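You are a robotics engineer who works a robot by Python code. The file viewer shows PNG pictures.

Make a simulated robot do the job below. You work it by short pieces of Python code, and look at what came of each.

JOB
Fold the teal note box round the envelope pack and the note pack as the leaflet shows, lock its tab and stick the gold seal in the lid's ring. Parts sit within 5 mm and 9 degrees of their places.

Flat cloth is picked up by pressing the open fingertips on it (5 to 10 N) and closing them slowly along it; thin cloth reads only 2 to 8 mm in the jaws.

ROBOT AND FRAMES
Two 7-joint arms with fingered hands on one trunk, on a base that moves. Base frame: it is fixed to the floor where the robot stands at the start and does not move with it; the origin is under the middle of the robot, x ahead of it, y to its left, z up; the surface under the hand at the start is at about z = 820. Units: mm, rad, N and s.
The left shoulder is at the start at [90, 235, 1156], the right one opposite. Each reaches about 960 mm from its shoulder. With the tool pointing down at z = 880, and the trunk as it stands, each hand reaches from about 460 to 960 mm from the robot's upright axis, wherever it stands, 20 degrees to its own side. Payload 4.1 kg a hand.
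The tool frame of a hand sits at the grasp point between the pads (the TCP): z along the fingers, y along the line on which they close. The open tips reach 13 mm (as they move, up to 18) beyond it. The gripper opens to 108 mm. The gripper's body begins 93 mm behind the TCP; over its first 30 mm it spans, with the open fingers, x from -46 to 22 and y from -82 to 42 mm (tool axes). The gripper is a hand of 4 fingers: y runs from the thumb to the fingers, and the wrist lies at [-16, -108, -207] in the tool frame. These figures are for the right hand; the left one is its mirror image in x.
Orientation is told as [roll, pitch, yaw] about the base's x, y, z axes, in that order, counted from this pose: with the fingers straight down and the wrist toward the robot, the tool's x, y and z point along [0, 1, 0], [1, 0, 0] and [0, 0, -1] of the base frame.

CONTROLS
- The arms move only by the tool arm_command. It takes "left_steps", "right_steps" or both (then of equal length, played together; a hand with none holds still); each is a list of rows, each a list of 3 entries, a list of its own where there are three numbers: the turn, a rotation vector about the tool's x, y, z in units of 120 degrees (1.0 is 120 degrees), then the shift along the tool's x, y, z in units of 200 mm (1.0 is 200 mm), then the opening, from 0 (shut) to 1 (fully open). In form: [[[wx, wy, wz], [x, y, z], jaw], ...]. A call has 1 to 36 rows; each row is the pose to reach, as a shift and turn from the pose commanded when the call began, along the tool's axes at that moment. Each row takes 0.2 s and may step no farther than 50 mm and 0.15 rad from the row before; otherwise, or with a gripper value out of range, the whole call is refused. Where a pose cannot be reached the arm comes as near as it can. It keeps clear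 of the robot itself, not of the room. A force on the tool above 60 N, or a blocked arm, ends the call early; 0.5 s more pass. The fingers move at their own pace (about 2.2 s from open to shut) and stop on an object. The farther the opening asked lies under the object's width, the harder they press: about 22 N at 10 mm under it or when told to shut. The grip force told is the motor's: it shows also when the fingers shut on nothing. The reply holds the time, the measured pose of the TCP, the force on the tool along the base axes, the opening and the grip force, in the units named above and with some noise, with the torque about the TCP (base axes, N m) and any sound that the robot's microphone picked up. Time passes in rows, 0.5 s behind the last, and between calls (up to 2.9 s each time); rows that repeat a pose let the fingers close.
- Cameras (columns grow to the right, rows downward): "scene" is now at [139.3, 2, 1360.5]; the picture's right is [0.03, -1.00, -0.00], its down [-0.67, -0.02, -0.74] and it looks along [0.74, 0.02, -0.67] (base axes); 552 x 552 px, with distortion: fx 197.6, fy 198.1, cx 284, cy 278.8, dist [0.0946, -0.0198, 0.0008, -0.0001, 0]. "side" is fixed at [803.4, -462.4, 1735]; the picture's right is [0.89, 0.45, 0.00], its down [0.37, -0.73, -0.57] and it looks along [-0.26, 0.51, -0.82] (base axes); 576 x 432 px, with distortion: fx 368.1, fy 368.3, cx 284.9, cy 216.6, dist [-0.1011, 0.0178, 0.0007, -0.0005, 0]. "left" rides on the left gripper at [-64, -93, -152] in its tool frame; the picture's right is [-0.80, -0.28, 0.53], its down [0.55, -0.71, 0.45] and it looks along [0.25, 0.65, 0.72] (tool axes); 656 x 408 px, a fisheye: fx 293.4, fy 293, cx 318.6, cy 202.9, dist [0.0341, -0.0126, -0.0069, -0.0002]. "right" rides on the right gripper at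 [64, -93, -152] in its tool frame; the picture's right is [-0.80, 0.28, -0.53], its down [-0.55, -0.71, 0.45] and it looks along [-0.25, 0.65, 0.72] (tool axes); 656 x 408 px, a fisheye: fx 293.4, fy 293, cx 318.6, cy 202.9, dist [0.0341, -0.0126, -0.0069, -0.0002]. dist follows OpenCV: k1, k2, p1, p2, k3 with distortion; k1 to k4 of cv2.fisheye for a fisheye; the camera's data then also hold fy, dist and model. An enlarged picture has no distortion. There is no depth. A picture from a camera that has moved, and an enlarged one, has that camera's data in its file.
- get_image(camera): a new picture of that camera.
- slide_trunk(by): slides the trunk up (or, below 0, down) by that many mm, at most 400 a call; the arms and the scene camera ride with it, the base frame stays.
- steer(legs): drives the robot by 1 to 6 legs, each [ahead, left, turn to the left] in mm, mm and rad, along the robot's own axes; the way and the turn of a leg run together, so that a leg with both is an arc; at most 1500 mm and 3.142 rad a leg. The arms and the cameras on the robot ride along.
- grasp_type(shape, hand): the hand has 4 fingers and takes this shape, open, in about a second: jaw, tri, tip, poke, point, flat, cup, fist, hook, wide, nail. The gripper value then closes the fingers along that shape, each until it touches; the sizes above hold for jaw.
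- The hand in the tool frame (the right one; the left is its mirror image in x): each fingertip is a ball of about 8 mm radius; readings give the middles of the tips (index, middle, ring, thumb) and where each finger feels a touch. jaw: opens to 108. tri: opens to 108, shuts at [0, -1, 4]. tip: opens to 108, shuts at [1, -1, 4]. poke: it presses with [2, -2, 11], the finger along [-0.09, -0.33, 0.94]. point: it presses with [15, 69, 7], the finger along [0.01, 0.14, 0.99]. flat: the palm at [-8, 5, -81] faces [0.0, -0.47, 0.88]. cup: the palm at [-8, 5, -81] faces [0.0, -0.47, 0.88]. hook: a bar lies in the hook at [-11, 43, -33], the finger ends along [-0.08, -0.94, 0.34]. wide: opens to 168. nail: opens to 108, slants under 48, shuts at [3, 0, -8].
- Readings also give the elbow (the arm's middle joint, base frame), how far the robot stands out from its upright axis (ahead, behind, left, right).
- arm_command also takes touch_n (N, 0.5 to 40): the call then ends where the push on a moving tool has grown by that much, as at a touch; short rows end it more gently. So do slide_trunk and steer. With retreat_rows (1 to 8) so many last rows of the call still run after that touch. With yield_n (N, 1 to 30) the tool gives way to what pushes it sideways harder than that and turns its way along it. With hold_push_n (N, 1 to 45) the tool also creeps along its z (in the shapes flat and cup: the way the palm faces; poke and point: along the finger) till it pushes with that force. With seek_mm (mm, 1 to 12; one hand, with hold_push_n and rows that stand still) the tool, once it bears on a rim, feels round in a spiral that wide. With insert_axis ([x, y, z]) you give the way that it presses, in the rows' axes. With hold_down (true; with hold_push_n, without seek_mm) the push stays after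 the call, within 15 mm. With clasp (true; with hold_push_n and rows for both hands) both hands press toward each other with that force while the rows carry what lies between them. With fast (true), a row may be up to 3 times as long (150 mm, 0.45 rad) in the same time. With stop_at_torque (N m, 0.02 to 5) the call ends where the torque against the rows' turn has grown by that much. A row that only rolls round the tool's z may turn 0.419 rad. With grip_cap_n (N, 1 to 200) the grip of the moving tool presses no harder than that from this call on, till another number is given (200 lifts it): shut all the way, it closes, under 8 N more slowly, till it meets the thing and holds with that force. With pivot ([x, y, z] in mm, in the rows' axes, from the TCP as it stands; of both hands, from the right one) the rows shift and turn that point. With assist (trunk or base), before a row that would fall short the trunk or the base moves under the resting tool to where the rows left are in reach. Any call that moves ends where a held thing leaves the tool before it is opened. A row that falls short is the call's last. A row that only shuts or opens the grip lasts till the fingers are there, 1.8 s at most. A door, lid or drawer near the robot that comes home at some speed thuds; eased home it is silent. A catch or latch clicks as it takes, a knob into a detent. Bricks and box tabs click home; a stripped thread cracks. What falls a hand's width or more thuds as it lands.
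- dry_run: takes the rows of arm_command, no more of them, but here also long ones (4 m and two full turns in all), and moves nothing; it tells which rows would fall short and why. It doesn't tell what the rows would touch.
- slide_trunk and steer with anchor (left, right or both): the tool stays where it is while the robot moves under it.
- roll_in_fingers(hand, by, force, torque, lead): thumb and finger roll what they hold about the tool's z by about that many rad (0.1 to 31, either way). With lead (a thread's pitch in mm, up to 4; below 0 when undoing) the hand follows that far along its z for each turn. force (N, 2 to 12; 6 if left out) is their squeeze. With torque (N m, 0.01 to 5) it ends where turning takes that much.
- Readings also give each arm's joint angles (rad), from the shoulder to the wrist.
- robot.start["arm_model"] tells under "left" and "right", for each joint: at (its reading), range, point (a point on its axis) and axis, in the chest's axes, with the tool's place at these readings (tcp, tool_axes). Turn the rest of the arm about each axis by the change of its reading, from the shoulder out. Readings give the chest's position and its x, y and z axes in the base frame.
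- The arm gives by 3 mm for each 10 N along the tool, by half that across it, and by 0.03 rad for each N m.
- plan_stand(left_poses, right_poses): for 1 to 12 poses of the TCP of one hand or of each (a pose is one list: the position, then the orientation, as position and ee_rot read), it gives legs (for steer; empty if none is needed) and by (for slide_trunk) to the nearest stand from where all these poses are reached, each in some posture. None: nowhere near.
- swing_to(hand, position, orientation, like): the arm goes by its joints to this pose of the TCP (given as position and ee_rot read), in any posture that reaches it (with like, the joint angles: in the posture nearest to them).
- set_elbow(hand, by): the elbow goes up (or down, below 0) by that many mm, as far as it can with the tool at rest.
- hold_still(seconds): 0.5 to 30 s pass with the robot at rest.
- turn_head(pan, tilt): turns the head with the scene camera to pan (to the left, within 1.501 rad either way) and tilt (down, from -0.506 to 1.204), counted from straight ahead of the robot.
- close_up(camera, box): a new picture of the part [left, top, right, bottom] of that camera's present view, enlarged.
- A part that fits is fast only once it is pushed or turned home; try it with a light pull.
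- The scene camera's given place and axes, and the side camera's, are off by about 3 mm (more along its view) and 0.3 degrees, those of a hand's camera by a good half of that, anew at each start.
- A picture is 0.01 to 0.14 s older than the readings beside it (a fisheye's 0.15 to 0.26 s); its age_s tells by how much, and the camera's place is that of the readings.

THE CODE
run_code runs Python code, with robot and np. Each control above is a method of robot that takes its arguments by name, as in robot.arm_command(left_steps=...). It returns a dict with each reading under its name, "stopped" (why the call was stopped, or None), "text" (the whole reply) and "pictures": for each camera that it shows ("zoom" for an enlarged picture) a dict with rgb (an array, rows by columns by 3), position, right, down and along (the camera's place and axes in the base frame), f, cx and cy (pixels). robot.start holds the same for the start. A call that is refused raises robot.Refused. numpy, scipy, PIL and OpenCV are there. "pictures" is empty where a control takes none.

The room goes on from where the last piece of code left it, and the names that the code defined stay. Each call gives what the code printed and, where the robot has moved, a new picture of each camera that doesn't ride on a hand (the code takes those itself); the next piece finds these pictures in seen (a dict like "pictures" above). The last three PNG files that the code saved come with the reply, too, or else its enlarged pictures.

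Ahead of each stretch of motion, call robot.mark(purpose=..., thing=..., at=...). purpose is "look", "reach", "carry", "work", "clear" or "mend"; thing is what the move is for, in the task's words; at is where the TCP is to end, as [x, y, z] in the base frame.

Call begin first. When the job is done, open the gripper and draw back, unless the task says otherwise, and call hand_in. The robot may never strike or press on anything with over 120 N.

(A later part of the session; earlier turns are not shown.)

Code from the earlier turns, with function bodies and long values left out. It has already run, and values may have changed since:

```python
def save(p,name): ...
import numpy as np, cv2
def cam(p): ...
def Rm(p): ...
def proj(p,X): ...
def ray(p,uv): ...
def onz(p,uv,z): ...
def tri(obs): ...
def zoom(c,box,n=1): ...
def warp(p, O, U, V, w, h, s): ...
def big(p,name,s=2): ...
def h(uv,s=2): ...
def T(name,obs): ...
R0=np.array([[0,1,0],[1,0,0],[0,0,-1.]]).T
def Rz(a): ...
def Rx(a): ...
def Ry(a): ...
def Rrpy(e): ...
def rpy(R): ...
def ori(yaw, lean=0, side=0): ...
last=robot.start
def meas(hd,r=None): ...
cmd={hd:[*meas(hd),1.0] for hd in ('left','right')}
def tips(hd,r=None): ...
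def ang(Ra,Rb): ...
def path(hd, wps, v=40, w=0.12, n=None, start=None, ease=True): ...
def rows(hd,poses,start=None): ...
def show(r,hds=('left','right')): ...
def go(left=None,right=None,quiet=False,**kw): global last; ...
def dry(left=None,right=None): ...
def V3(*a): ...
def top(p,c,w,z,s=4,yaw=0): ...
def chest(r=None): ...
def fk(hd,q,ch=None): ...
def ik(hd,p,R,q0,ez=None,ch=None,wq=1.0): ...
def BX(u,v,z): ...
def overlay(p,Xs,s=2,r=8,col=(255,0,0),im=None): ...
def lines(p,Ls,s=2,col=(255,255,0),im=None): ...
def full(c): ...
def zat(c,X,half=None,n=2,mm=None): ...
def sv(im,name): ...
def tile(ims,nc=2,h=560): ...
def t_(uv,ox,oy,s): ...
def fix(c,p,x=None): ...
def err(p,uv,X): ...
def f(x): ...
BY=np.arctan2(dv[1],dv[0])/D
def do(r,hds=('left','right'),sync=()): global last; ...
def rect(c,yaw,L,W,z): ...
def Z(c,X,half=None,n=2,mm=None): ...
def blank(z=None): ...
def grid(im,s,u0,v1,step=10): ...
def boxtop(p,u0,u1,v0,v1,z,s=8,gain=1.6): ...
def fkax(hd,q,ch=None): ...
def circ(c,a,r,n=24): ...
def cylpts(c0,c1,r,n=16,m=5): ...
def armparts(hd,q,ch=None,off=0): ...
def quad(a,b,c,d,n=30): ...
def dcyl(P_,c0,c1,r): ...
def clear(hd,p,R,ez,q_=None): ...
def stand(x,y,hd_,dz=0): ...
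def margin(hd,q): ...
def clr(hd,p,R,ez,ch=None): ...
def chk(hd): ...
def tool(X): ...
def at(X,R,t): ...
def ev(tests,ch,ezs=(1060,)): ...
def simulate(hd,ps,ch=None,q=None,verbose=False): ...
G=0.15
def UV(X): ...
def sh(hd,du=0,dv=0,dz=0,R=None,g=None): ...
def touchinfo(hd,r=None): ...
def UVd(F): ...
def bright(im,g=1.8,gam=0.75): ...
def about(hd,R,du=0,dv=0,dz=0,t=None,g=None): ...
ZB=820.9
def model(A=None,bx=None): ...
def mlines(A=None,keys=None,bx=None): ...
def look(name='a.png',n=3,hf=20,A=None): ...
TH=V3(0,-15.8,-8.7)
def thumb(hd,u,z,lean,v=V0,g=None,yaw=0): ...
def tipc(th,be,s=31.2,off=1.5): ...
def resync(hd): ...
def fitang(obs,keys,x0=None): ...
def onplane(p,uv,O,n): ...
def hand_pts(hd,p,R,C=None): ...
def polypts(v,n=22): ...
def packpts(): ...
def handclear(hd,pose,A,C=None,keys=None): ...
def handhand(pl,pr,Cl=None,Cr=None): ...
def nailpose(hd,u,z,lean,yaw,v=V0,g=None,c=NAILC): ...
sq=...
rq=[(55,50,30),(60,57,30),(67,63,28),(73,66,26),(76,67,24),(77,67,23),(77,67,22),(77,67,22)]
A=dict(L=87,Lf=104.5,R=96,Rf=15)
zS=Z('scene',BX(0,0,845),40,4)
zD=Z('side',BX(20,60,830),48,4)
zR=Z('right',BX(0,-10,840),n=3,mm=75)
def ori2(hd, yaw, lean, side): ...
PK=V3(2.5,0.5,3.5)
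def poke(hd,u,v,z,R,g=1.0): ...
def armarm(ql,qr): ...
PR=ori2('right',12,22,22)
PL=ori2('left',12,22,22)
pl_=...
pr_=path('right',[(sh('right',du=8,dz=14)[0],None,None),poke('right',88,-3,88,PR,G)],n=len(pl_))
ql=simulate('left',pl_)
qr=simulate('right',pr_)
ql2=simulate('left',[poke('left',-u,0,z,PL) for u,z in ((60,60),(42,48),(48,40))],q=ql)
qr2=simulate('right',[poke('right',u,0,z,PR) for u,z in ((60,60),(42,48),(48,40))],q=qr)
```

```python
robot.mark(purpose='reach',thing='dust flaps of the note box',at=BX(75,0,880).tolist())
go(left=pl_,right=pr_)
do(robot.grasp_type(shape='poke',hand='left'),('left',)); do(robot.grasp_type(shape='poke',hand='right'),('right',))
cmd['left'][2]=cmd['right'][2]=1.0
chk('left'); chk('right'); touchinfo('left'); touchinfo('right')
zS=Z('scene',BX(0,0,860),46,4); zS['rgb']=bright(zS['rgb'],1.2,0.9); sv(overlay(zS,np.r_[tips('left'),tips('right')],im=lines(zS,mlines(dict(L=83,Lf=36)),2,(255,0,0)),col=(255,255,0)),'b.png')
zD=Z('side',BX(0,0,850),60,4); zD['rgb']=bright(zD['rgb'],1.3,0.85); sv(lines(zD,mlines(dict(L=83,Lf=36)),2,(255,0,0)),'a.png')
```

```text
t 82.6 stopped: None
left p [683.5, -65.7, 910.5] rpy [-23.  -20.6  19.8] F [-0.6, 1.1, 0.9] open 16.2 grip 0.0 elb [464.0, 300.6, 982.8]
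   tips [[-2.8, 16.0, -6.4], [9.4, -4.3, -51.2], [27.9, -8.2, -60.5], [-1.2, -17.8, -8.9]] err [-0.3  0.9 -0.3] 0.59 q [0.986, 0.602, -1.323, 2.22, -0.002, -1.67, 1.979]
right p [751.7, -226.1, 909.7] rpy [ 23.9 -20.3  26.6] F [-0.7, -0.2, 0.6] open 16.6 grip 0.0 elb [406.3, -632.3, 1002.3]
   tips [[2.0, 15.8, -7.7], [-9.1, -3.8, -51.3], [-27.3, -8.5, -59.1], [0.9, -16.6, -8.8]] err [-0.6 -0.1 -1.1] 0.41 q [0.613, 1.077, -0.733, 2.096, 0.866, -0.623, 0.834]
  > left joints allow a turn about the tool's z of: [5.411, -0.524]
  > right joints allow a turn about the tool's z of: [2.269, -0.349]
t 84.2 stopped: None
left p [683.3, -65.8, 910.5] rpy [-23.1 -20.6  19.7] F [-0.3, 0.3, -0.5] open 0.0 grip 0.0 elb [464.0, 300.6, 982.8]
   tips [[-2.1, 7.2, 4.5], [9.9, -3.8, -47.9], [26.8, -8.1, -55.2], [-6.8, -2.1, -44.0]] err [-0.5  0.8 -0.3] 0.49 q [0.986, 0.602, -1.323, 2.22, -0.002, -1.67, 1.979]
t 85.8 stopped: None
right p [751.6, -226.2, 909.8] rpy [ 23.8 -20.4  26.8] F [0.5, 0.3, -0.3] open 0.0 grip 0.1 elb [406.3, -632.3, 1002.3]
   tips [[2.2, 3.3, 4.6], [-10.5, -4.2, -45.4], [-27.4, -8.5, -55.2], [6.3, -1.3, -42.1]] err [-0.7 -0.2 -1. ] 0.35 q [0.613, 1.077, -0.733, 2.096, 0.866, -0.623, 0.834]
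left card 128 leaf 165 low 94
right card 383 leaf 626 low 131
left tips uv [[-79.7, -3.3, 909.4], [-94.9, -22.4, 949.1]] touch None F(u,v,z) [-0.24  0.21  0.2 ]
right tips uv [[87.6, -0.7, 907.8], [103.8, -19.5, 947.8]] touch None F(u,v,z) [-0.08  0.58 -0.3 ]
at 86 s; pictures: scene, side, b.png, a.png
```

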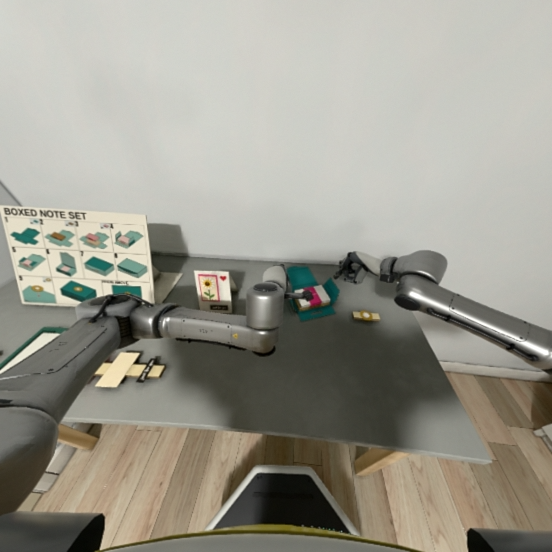

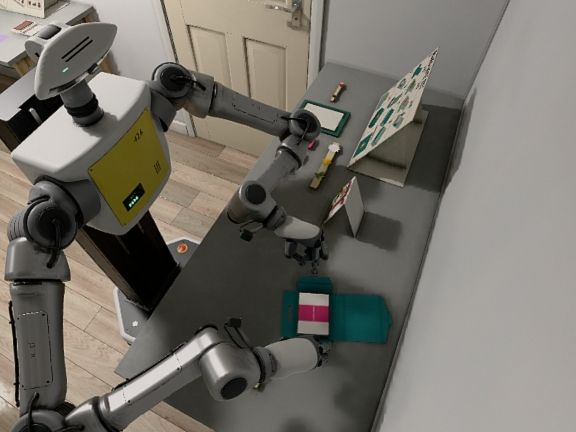

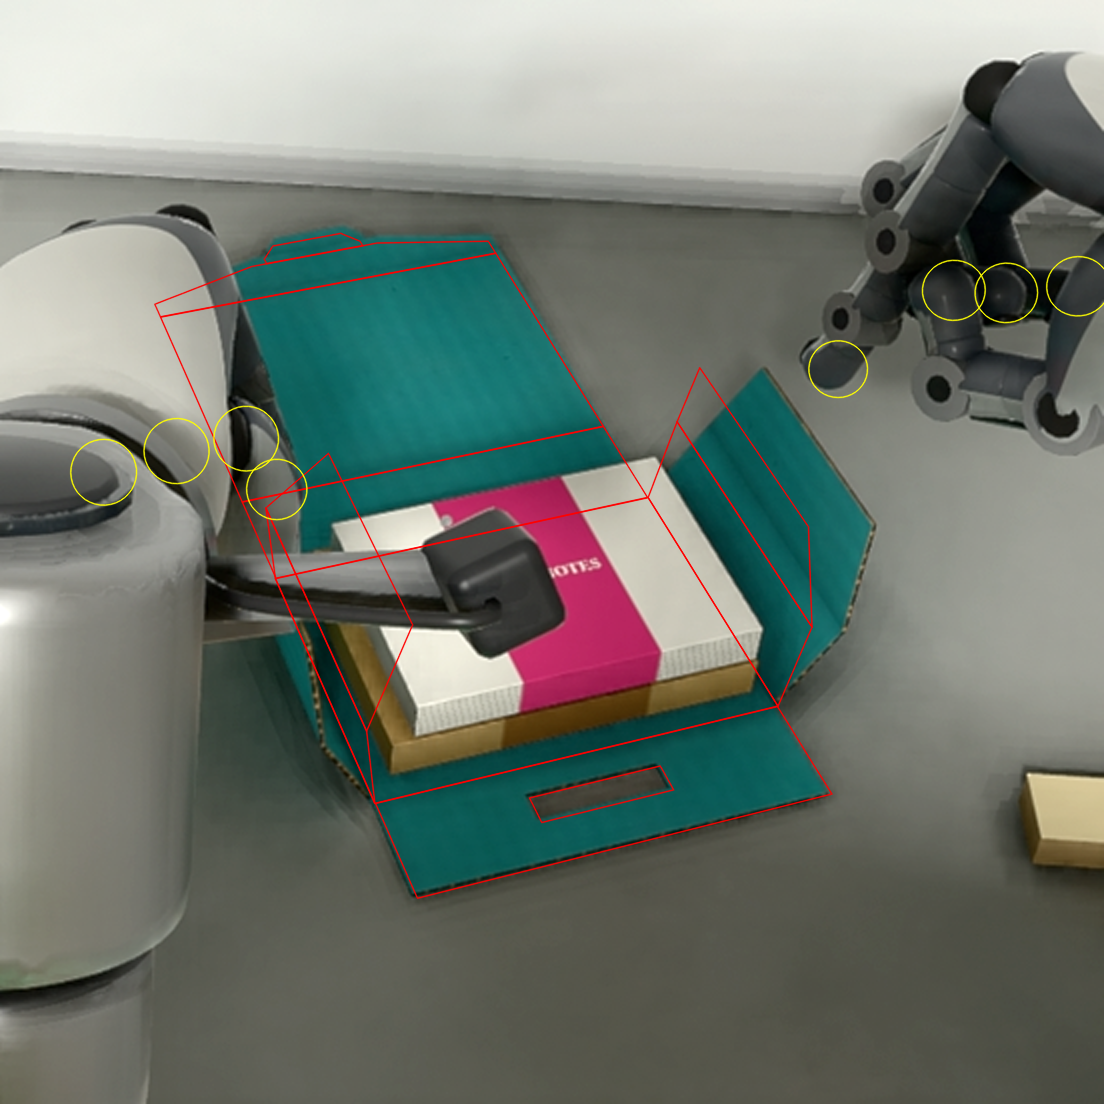

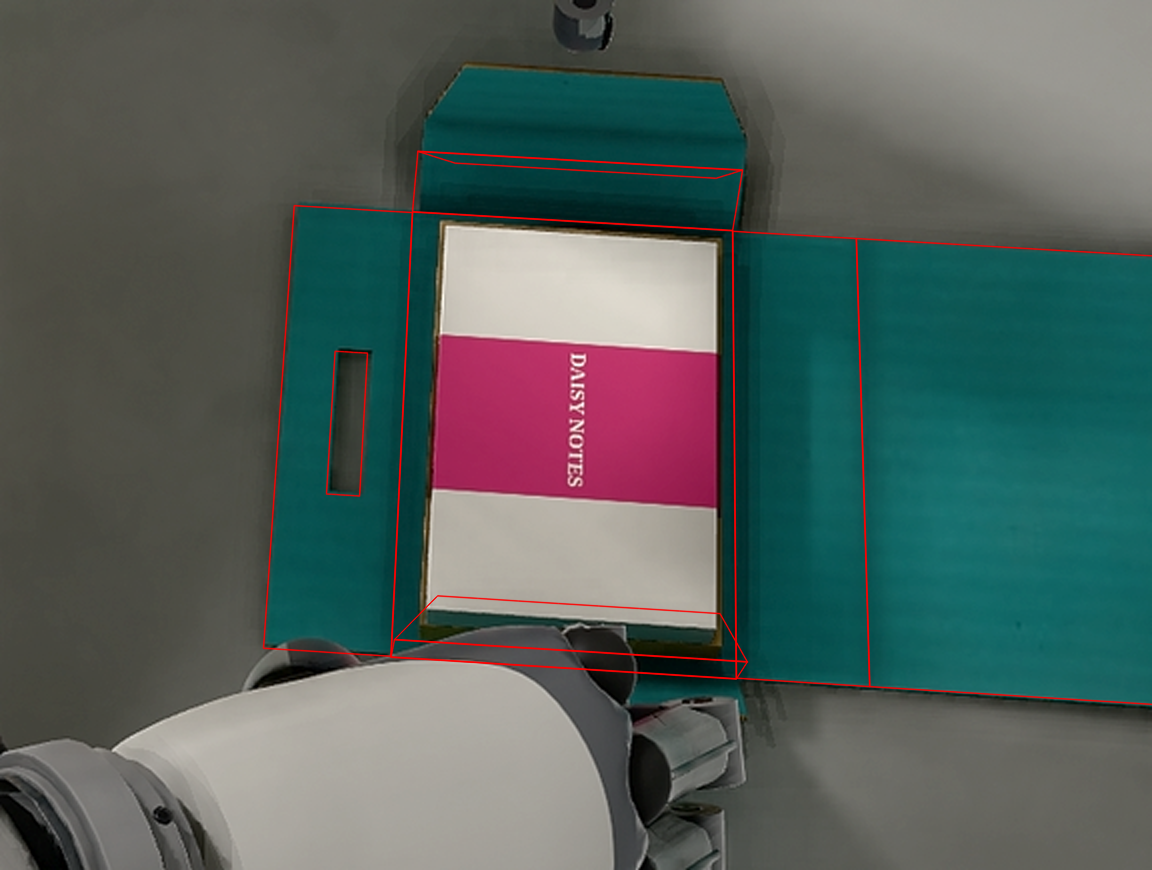

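```python
fitang([(zS,'L',1,h((326,749))),(zS,'R',1,h((843,629))),(zS,'Rf',1,h((873,525))),(zS,'Rf',2,h((764,369))),(zD,'Lf',1,h((464,66))),(zD,'Lf',2,h((722,80))),(zD,'L',1,h((426,119))),(zD,'L',2,h((746,137)))],['L','Lf','R','Rf'],[60,30,60,15])
print('note',UV(onz(zS,[h((761,631)),h((655,458)),h((417,705)),h((332,521))],847.3)))
print('env',UV(onz(zS,[h((757,665)),h((393,742))],833.2)))
ims=[]
for c in ('left','right'):
    z=Z(c,BX(0,0,845),n=3,mm=100); z['rgb']=bright(z['rgb'],1.3,0.85); ims.append(lines(z,mlines(),1.4,(255,0,0)))
sv(tile(ims,2,900),'a.png')
```

```text
{'L': np.float64(61.9), 'Lf': np.float64(24.8), 'R': np.float64(59.9), 'Rf': np.float64(14.1)} [ 0.  -0.2  0.4 -0.3  0.5 -0.4 -0.4 -0.8 -1.4 -0.1 -1.8  0.1 -2.  -0.1 -1.6  0.1]
note [[ 55.9 -37.7 847.3]
 [ 57.   36.4 847.3]
 [-47.8 -35.5 847.3]
 [-47.   38.8 847.3]]
env [[ 56.8 -38.3 833.2]
 [-53.8 -35.3 833.2]]
at 86 s; pictures: a.png
```

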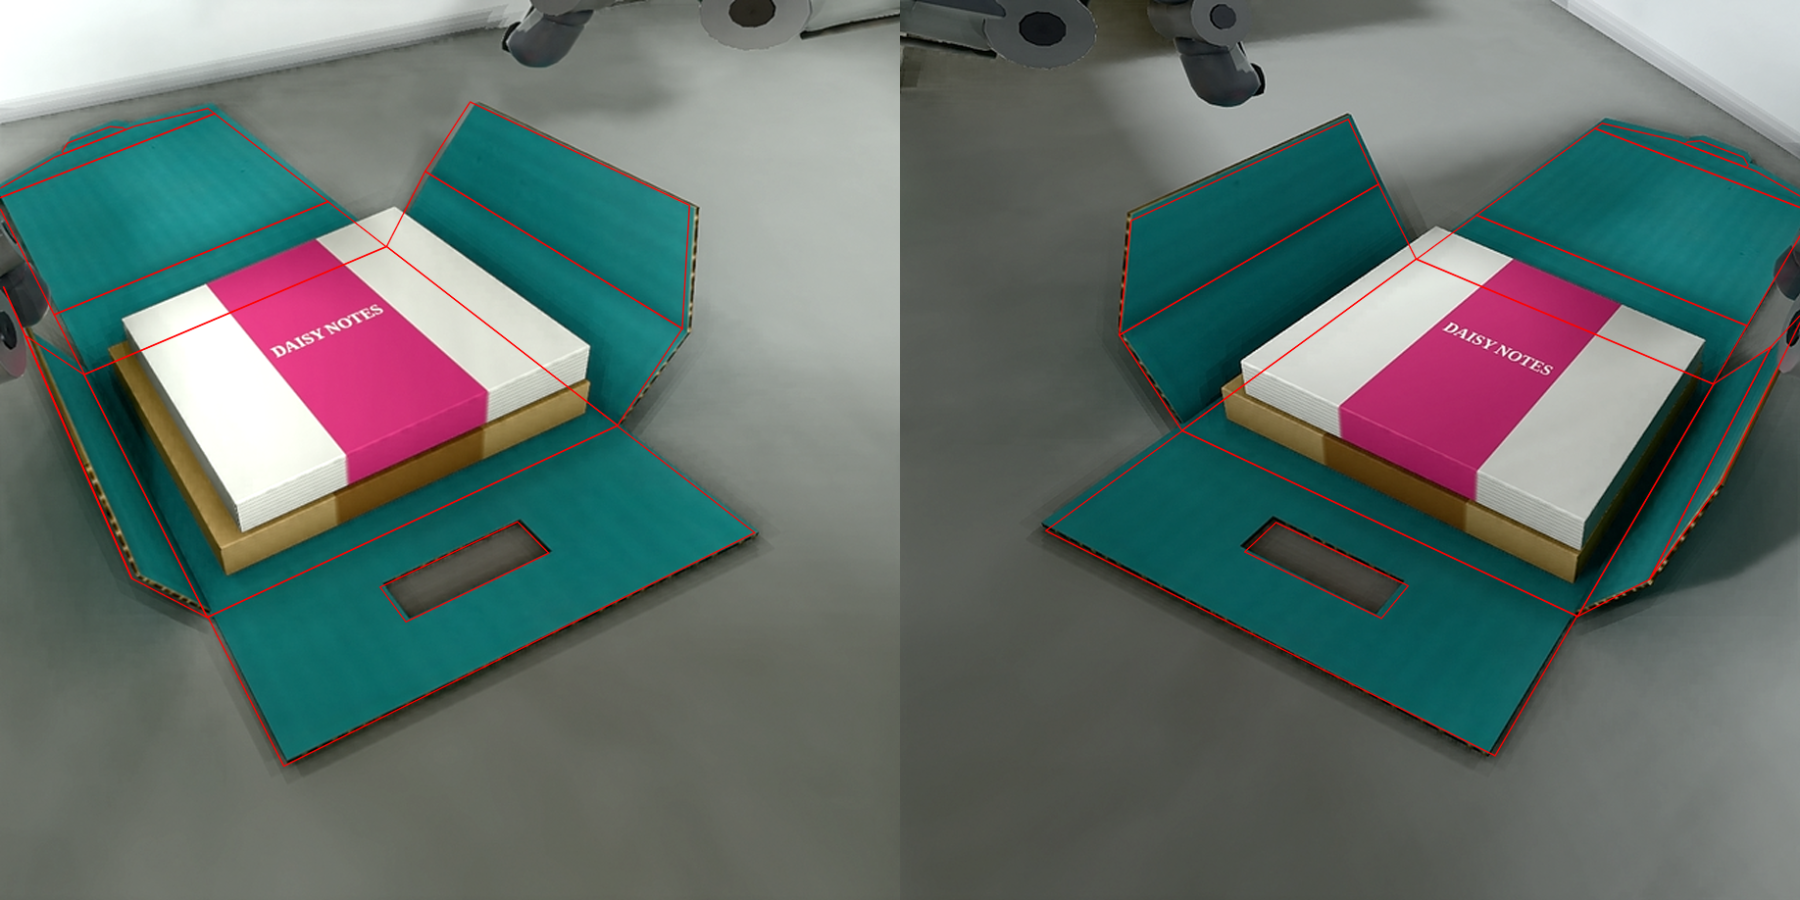

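```python
def ball(th,be,s_,r=8.3): return tipc(th,be,s_,1.5+r)
cR_=ball(60,14,27,11); cL_=ball(62,25,27,11); print(cR_,cL_)
for hd in ('left','right'): resync(hd)
pr_=path('right',[poke('right',100,0,74,PR),poke('right',cR_[0]+2,0,cR_[1]+6,PR),poke('right',cR_[0],0,cR_[1],PR)],v=12)
pl_=path('left',[poke('left',-91,0,76,PL),poke('left',-cL_[0]-2,0,cL_[1]+6,PL),poke('left',-cL_[0],0,cL_[1],PL)],n=len(pr_))
go(left=pl_,right=pr_)
touchinfo('left'); touchinfo('right')
def both(name='a.png',A=None,X=None,mm=90,n=3,tipsOn=True):
    X=BX(0,0,850) if X is None else X; ims=[]; out={}
    for c in ('left','right','scene','side'):
        try:
            z=Z(c,X,n=n,mm=mm*(1 if c in ('left','right') else 1.25)); z['rgb']=bright(z['rgb'],1.3,0.85); im=lines(z,mlines(A),1.5,(255,0,0))
            if tipsOn: im=overlay(z,np.r_[tips('left')[:1],tips('right')[:1]],1.5,col=(255,255,0),im=im)
            ims.append(im); out[c]=z
        except Exception as e: print(c,e)
    sv(tile(ims,2,760),name); return out
ZZ=both()
```

```text
[97.81 50.48] [91.26 54.83]
t 87.1 stopped: None
left p [681.2, -53.9, 877.3] rpy [-23.9 -20.1  20. ] F [0.7, -0.5, 0.1] open 0.0 grip 0.1 elb [446.0, 314.7, 964.5]
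   tips [[-2.0, 0.5, 2.3], [9.7, -4.8, -51.2], [26.5, -8.2, -60.3], [-6.5, -4.2, -43.8]] err [-0.1 -0.7 -0.3] 0.39 q [0.923, 0.635, -1.358, 2.196, -0.073, -1.595, 2.007]
right p [759.0, -234.2, 873.7] rpy [ 23.5 -20.2  26.4] F [-0.7, 0.0, -0.6] open 0.0 grip 0.0 elb [401.9, -630.0, 989.7]
   tips [[2.1, -0.1, 2.8], [-10.4, -4.1, -50.0], [-27.0, -6.8, -59.9], [6.2, -2.6, -45.0]] err [ 0.1 -0.4  0.4] 0.27 q [0.576, 1.045, -0.754, 2.035, 0.84, -0.576, 0.789]
  > left joints allow a turn about the tool's z of: [6.283, -0.524]
  > right joints allow a turn about the tool's z of: [2.269, -0.175]
left tips uv [[-91.6, -0.6, 876.3], [-107.3, -19.3, 915.9]] touch None F(u,v,z) [0.74 0.45 0.1 ]
right tips uv [[98.9, -0.7, 872.0], [115.2, -17.9, 913.9]] touch None F(u,v,z) [-0.28 -0.64 -0.6 ]
at 87 s; pictures: scene, side, a.png
```

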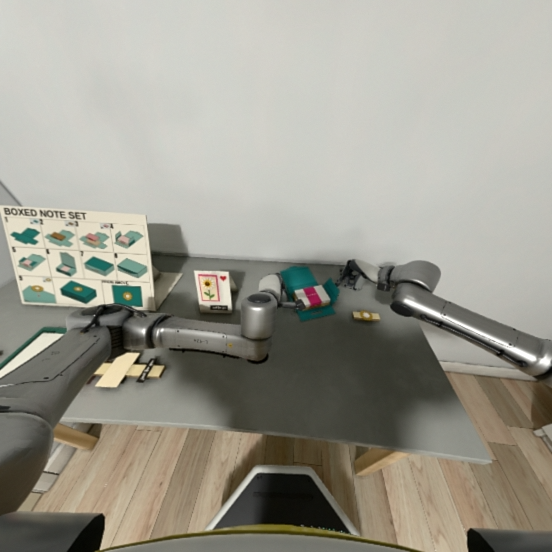

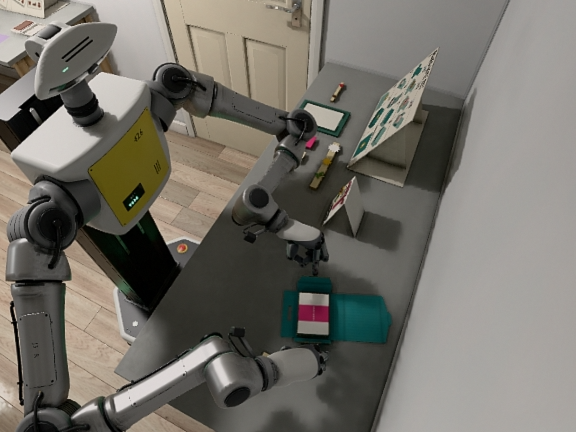

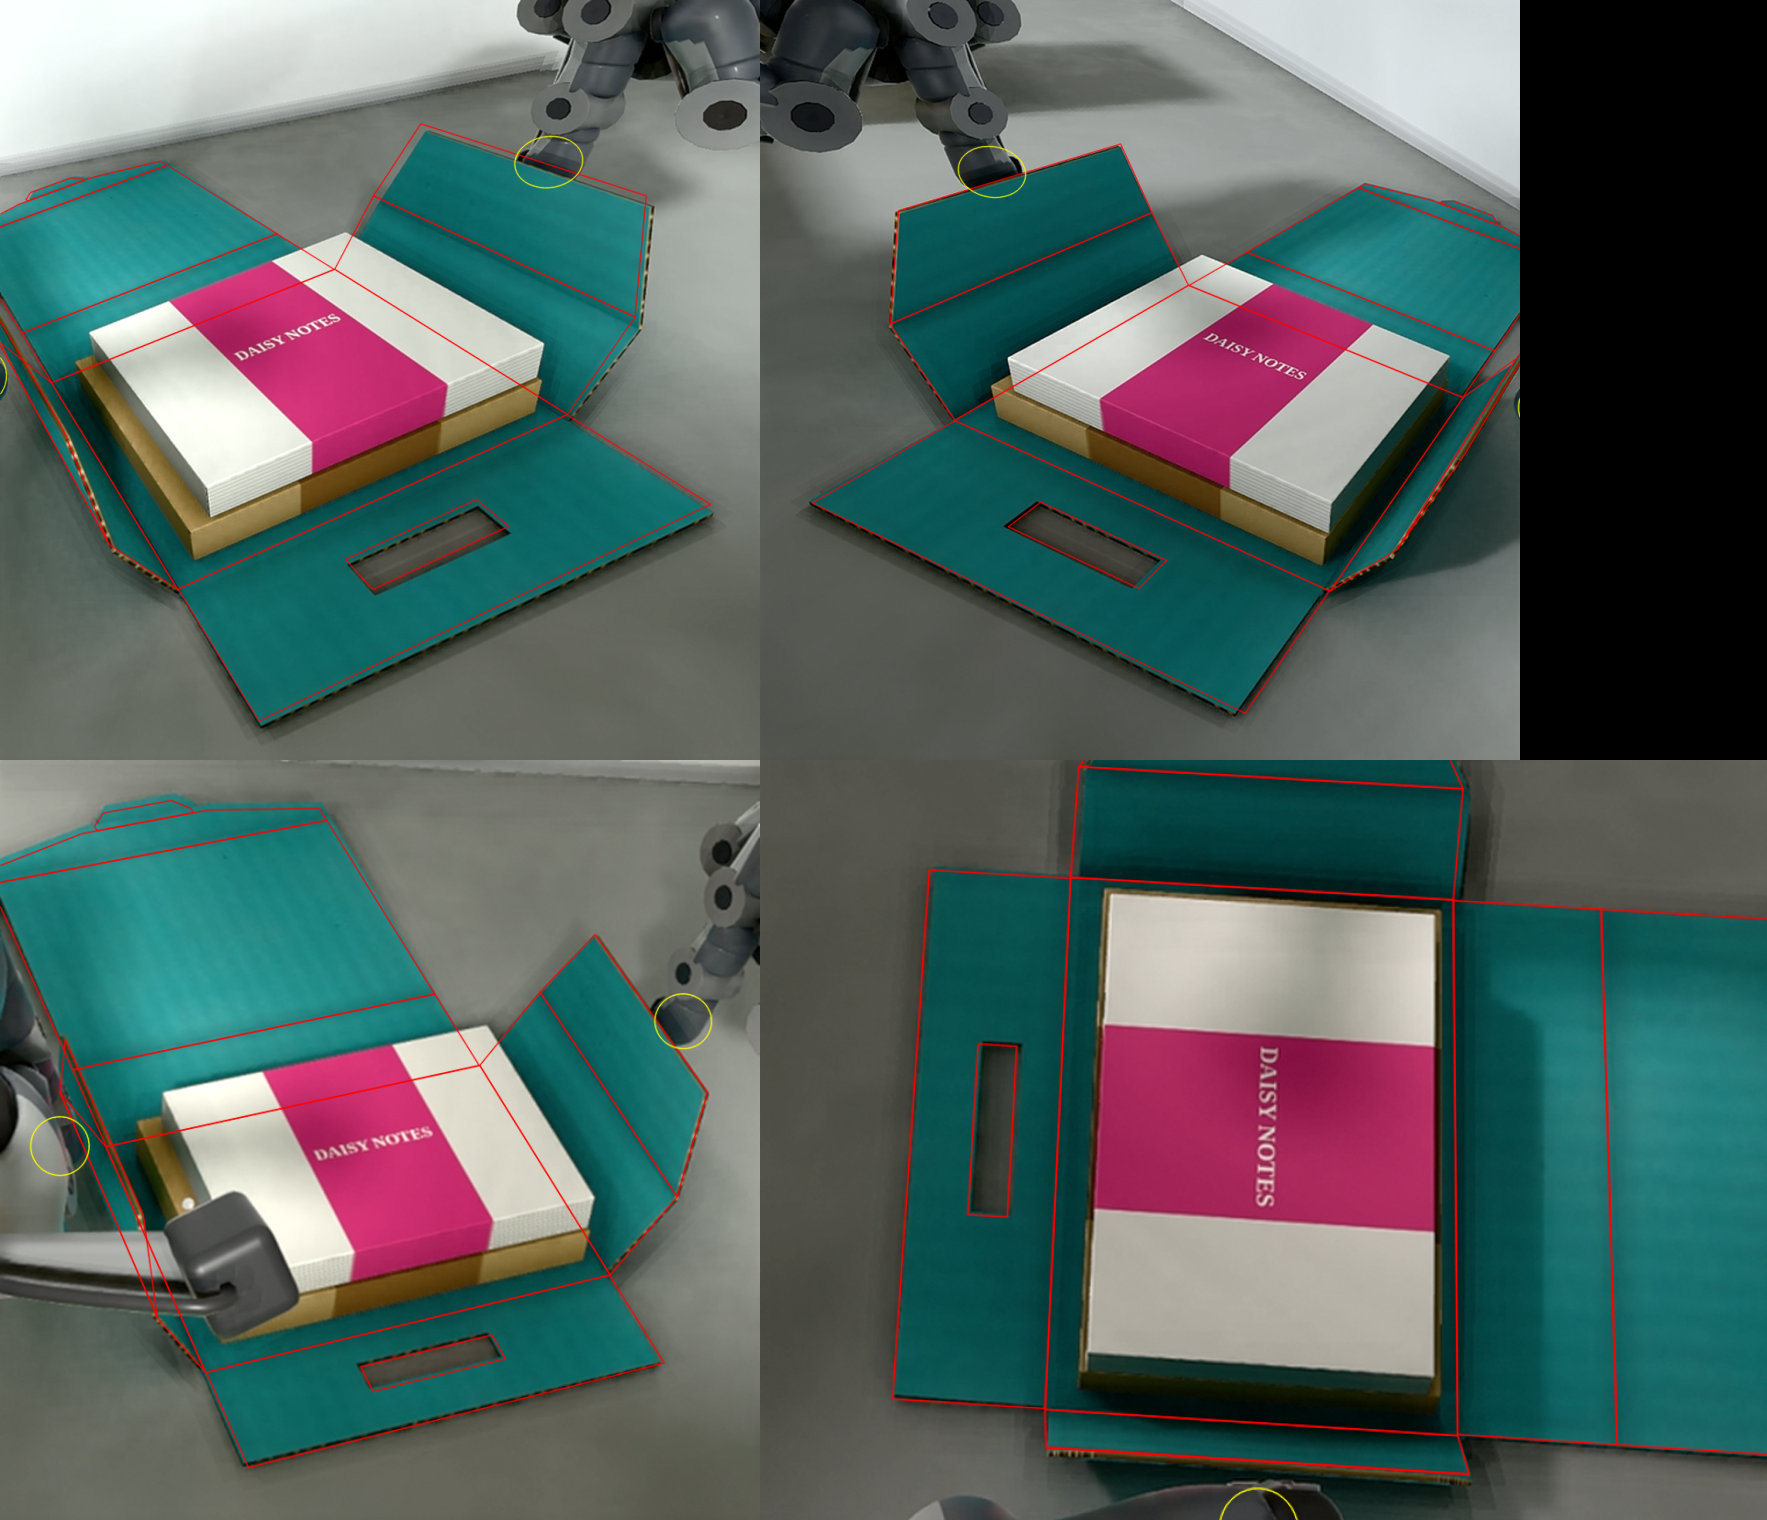

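```python
PK=V3(2.1,0.2,2.7)
robot.mark(purpose='work',thing='dust flaps of the note box',at=BX(45,0,860).tolist())
sR=[(62,16,27.5),(70,22,27),(80,28,26),(90,33,25),(98,37,24),(103,40,23.3),(106,41,23)]
sL=[(63,26,27.5),(68,31,27),(75,36,26.3),(83,41,25.5),(90,45,24.7),(95,48,24),(98,50,23.5)]
def sweep(hd,S,R,v=0):
    sg=1 if hd=='right' else -1
    return [poke(hd,sg*ball(*s_)[0],v,ball(*s_)[1],R) for s_ in S]
for hd in ('left','right'): resync(hd)
go(left=sweep('left',sL,PL),right=sweep('right',sR,PR),touch_n=5)
touchinfo('left'); touchinfo('right')
ZZ=both(A=dict(L=98,Lf=50,R=106,Rf=41),mm=75)
```

```text
t 90.0 stopped: None
left p [701.2, -97.2, 874.9] rpy [-23.3 -20.3  19.8] F [-0.3, 0.0, -0.6] open 0.0 grip 0.0 elb [470.0, 266.1, 963.6]
   tips [[-3.2, -0.1, 3.4], [9.7, -4.8, -51.2], [26.5, -8.2, -60.3], [-6.5, -4.2, -43.8]] err [ 0.2  0.9 -0.2] 0.22 q [0.97, 0.511, -1.36, 2.072, -0.051, -1.606, 2.0]
right p [735.8, -178.7, 874.5] rpy [ 23.5 -20.1  26.9] F [-0.1, -0.1, 0.9] open 0.0 grip 0.0 elb [410.9, -598.5, 955.2]
   tips [[2.1, -0.1, 2.8], [-10.4, -4.1, -50.0], [-27.0, -6.8, -59.9], [6.2, -2.6, -45.0]] err [-0.1  0.6  0.3] 0.35 q [0.564, 0.923, -0.754, 2.1, 0.67, -0.703, 0.892]
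  > right_touch: [[5.5, 4.2, 12.7], -, -, -]
  > left joints allow a turn about the tool's z of: [5.585, -0.698]
  > right joints allow a turn about the tool's z of: [2.094, -0.349]
left tips uv [[-42.4, 0.2, 873.1], [-59.2, -18.2, 913.6]] touch None F(u,v,z) [-0.12 -0.28 -0.6 ]
right tips uv [[38.7, -0.2, 872.8], [55.1, -17.1, 914.7]] touch [[5.5, 4.2, 12.7], None, None, None] F(u,v,z) [ 0.05 -0.13  0.9 ]
at 90 s; pictures: scene, side, a.png
```

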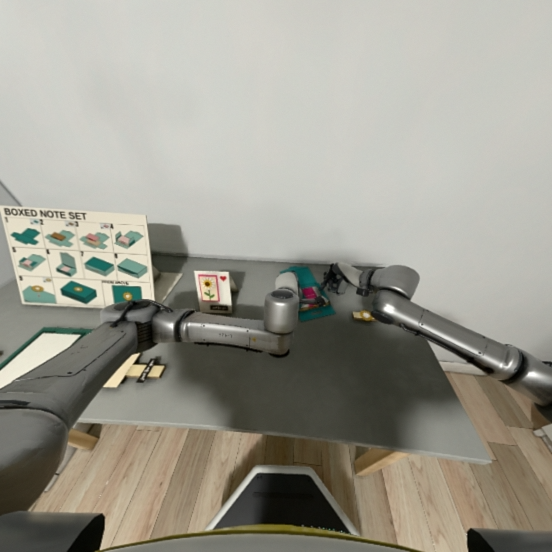

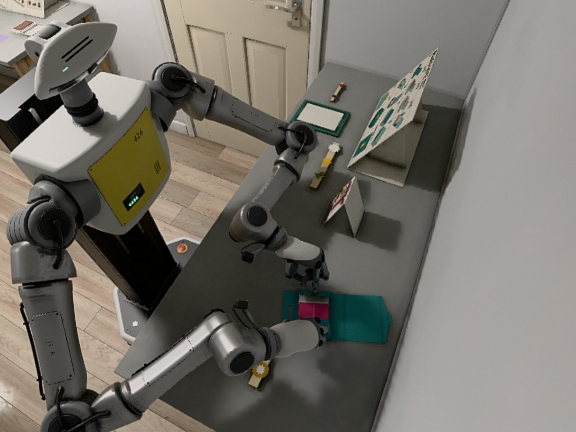

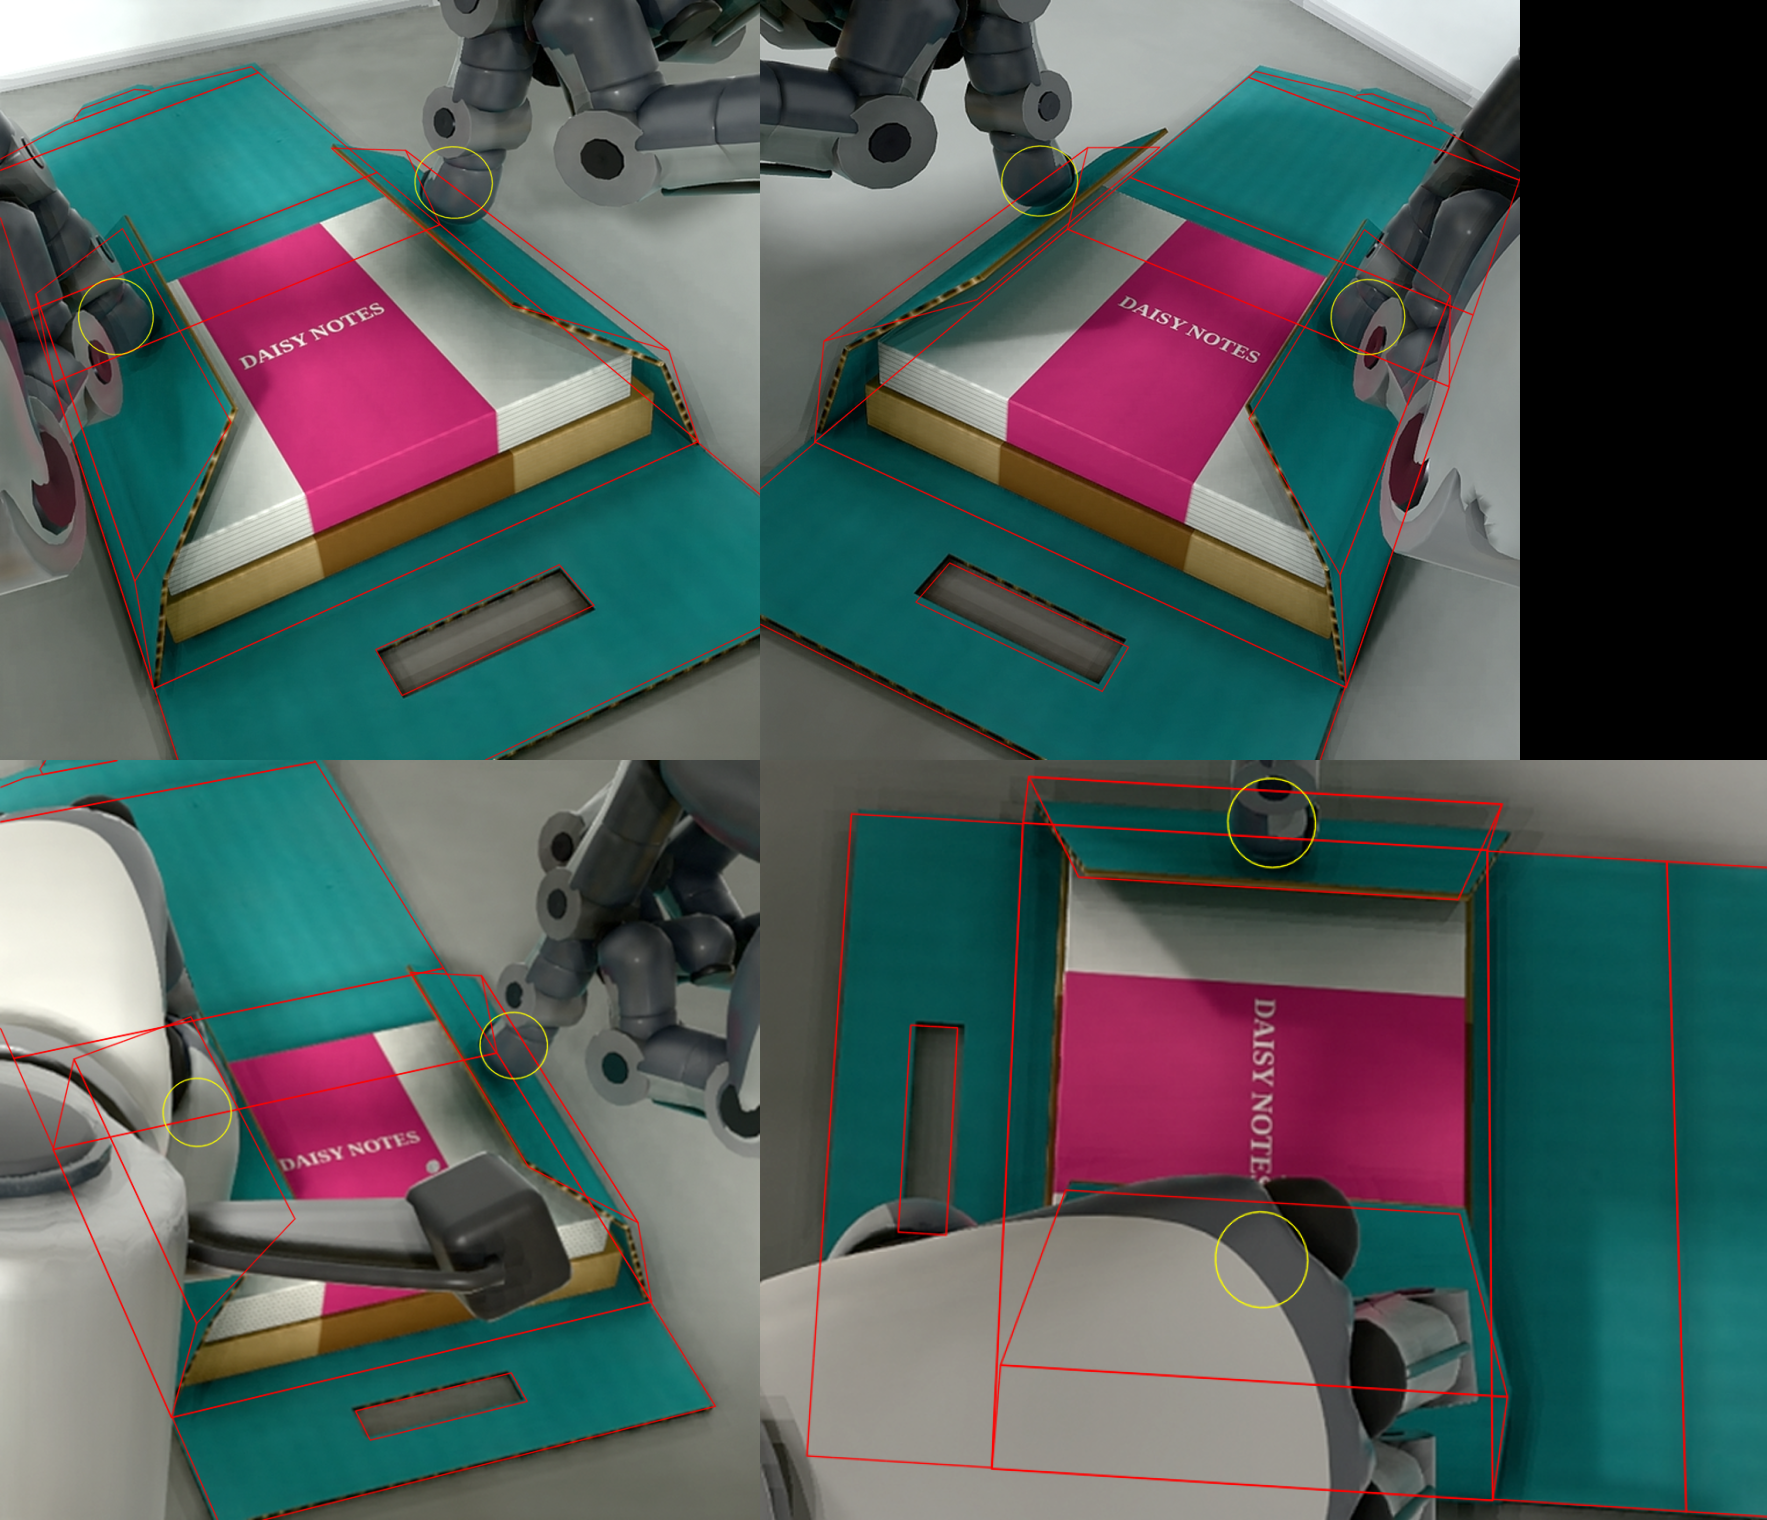

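```python
S2=[(106,44,23,28,15,19),(104,52,22.5,34,19,15),(99,64,22,38,22,12),(91,79,21,39,23,11),(82,93,20,39,23,11),(73,106,19,39,23,11),(65,116,18.3,39,23,11),(59,122,18,39,23,11),(57,124.5,18,39,23,11)]
def sw2(hd,S,v=0):
    sg=1 if hd=='right' else -1
    return [poke(hd,sg*ball(*s_[:3])[0],v,ball(*s_[:3])[1],ori2(hd,s_[4],s_[3],s_[5])) for s_ in S]
pl_=sw2('left',S2); pr_=sw2('right',S2)
for hd in ('left','right'): resync(hd)
ql=simulate('left',pl_); qr=simulate('right',pr_); print(armarm(ql,qr))
for up in (80,140):
    qs={}
    for hd,ps in (('left',pl_),('right',pr_)):
        q=np.array(last[hd+'_joint angles']); a,b,J=fk(hd,q); q,e,J=ik(hd,a,b,q,J[3][2]+up); qs[hd]=simulate(hd,ps,q=q)
    print(up,armarm(qs['left'],qs['right']))
print([ball(*s_[:3]).round(1) for s_ in S2])
```

```text
left 9 rows; min card,leaf,low,wall,margin,-err [118.67 167.97  20.12 273.21   0.4   -0.  ] end [125. 168.  20. 295.] [ 0.98  0.56 -1.58  2.02 -0.39 -1.55  1.97] [463. 286. 969.]
right 9 rows; min card,leaf,low,wall,margin,-err [332.64 578.7   37.88 183.95   0.43  -0.  ] end [359. 605.  43. 185.] [ 0.42  0.92 -0.74  2.    0.49 -0.3   0.67] [ 369. -607.  927.]
(128, 'cam', 'cam')
left 9 rows; min card,leaf,low,wall,margin,-err [112.57 176.94  21.01 273.21   0.38  -0.  ] end [117. 177.  21. 295.] [ 1.21  0.58 -1.82  2.04 -0.27 -1.62  2.22] [ 502.  274. 1041.]
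right 9 rows; min card,leaf,low,wall,margin,-err [332.64 578.7   25.3  183.95   0.47  -0.  ] end [359. 605.  25. 185.] [ 0.5   0.99 -0.9   1.93  0.1  -0.17  1.12] [ 384. -619.  957.]
80 (128, 'cam', 'cam')
left 9 rows; min card,leaf,low,wall,margin,-err [115.11 195.19  25.49 273.21   0.36  -0.  ] end [117. 195.  25. 295.] [ 1.38  0.55 -2.    2.06 -0.18 -1.65  2.41] [ 523.  251. 1094.]
right 9 rows; min card,leaf,low,wall,margin,-err [332.64 578.7   19.95 183.95   0.53  -0.  ] end [359. 605.  20. 185.] [ 0.55  1.02 -0.96  1.85 -0.3  -0.09  1.56] [ 392. -623.  972.]
140 (128, 'cam', 'cam')
[array([38.3, 51. ]), array([37.8, 49.4]), array([39. , 47.7]), array([42.7, 45.6]), array([47.6, 43.5]), array([52.8, 41. ]), array([57.4, 38.8]), array([60.7, 37.2]), array([61.5, 36.4])]
at 90 s; pictures: none, as the robot has not moved
```

```python
S2=[(106,44,23,27,15,19),(104,51,22.5,32,18,15),(100,61,22,35,21,12),(93,75,21,35,21,11),(85,88,20.3,35,21,11),(76,101,19.5,35,21,11),(68,111,18.7,35,21,11),(62,118,18.2,35,21,11),(59,121,18,35,21,11)]
pl_=sw2('left',S2); pr_=sw2('right',S2)
simulate('left',pl_); simulate('right',pr_)
go(left=pl_,right=pr_,touch_n=5)
touchinfo('left'); touchinfo('right'); chk('left'); chk('right')
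ZZ=both(A=dict(L=59,Lf=121,R=59,Rf=121),mm=80)
```

```text
left 9 rows; min card,leaf,low,wall,margin,-err [118.94 168.19  35.66 271.34   0.4   -0.  ] end [125. 168.  36. 292.] [ 0.99  0.55 -1.54  2.04 -0.29 -1.58  1.94] [466. 282. 971.]
right 9 rows; min card,leaf,low,wall,margin,-err [332.05 578.06  47.97 182.41   0.43  -0.  ] end [354. 600.  52. 184.] [ 0.45  0.92 -0.75  2.03  0.5  -0.4   0.7 ] [ 378. -607.  934.]
t 92.5 stopped: None
left p [694.0, -82.0, 861.5] rpy [-13.6 -34.1  10. ] F [0.2, 0.3, 0.4] open 0.0 grip 0.0 elb [467.6, 283.2, 974.2]
   tips [[-2.7, -0.5, 3.0], [9.7, -4.8, -51.2], [26.5, -8.2, -60.3], [-6.5, -4.2, -43.8]] err [ 0.1 -0.2  1.5] 0.3 q [0.991, 0.555, -1.545, 2.049, -0.298, -1.585, 1.943]
right p [743.1, -200.1, 859.5] rpy [ 13.6 -34.5  36.4] F [0.1, 0.2, 0.4] open 0.0 grip 0.0 elb [374.9, -607.8, 931.7]
   tips [[2.1, -0.1, 2.8], [-10.4, -4.1, -50.0], [-27.0, -6.8, -59.9], [6.2, -2.6, -45.0]] err [-1.1 -1.1 -0.5] 0.37 q [0.438, 0.927, -0.744, 2.039, 0.494, -0.4, 0.702]
  > left_touch: [[-4.4, 2.4, 11.4], -, -, -]
  > right_touch: [[6.1, 4.1, 11.5], -, -, -]
  > left joints allow a turn about the tool's z of: [4.538, -1.222]
  > right joints allow a turn about the tool's z of: [1.92, -5.061]
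left tips uv [[-60.1, -0.6, 859.3], [-73.9, -27.2, 895.7]] touch [[-4.4, 2.4, 11.4], None, None, None] F(u,v,z) [-0.2  0.3  0.4]
right tips uv [[61.4, -1.7, 857.6], [75.1, -28.2, 895.2]] touch [[6.1, 4.1, 11.5], None, None, None] F(u,v,z) [-0.14  0.17  0.4 ]
left card 123 leaf 165 low 37
right card 355 leaf 601 low 49
at 93 s; pictures: scene, side, a.png
```

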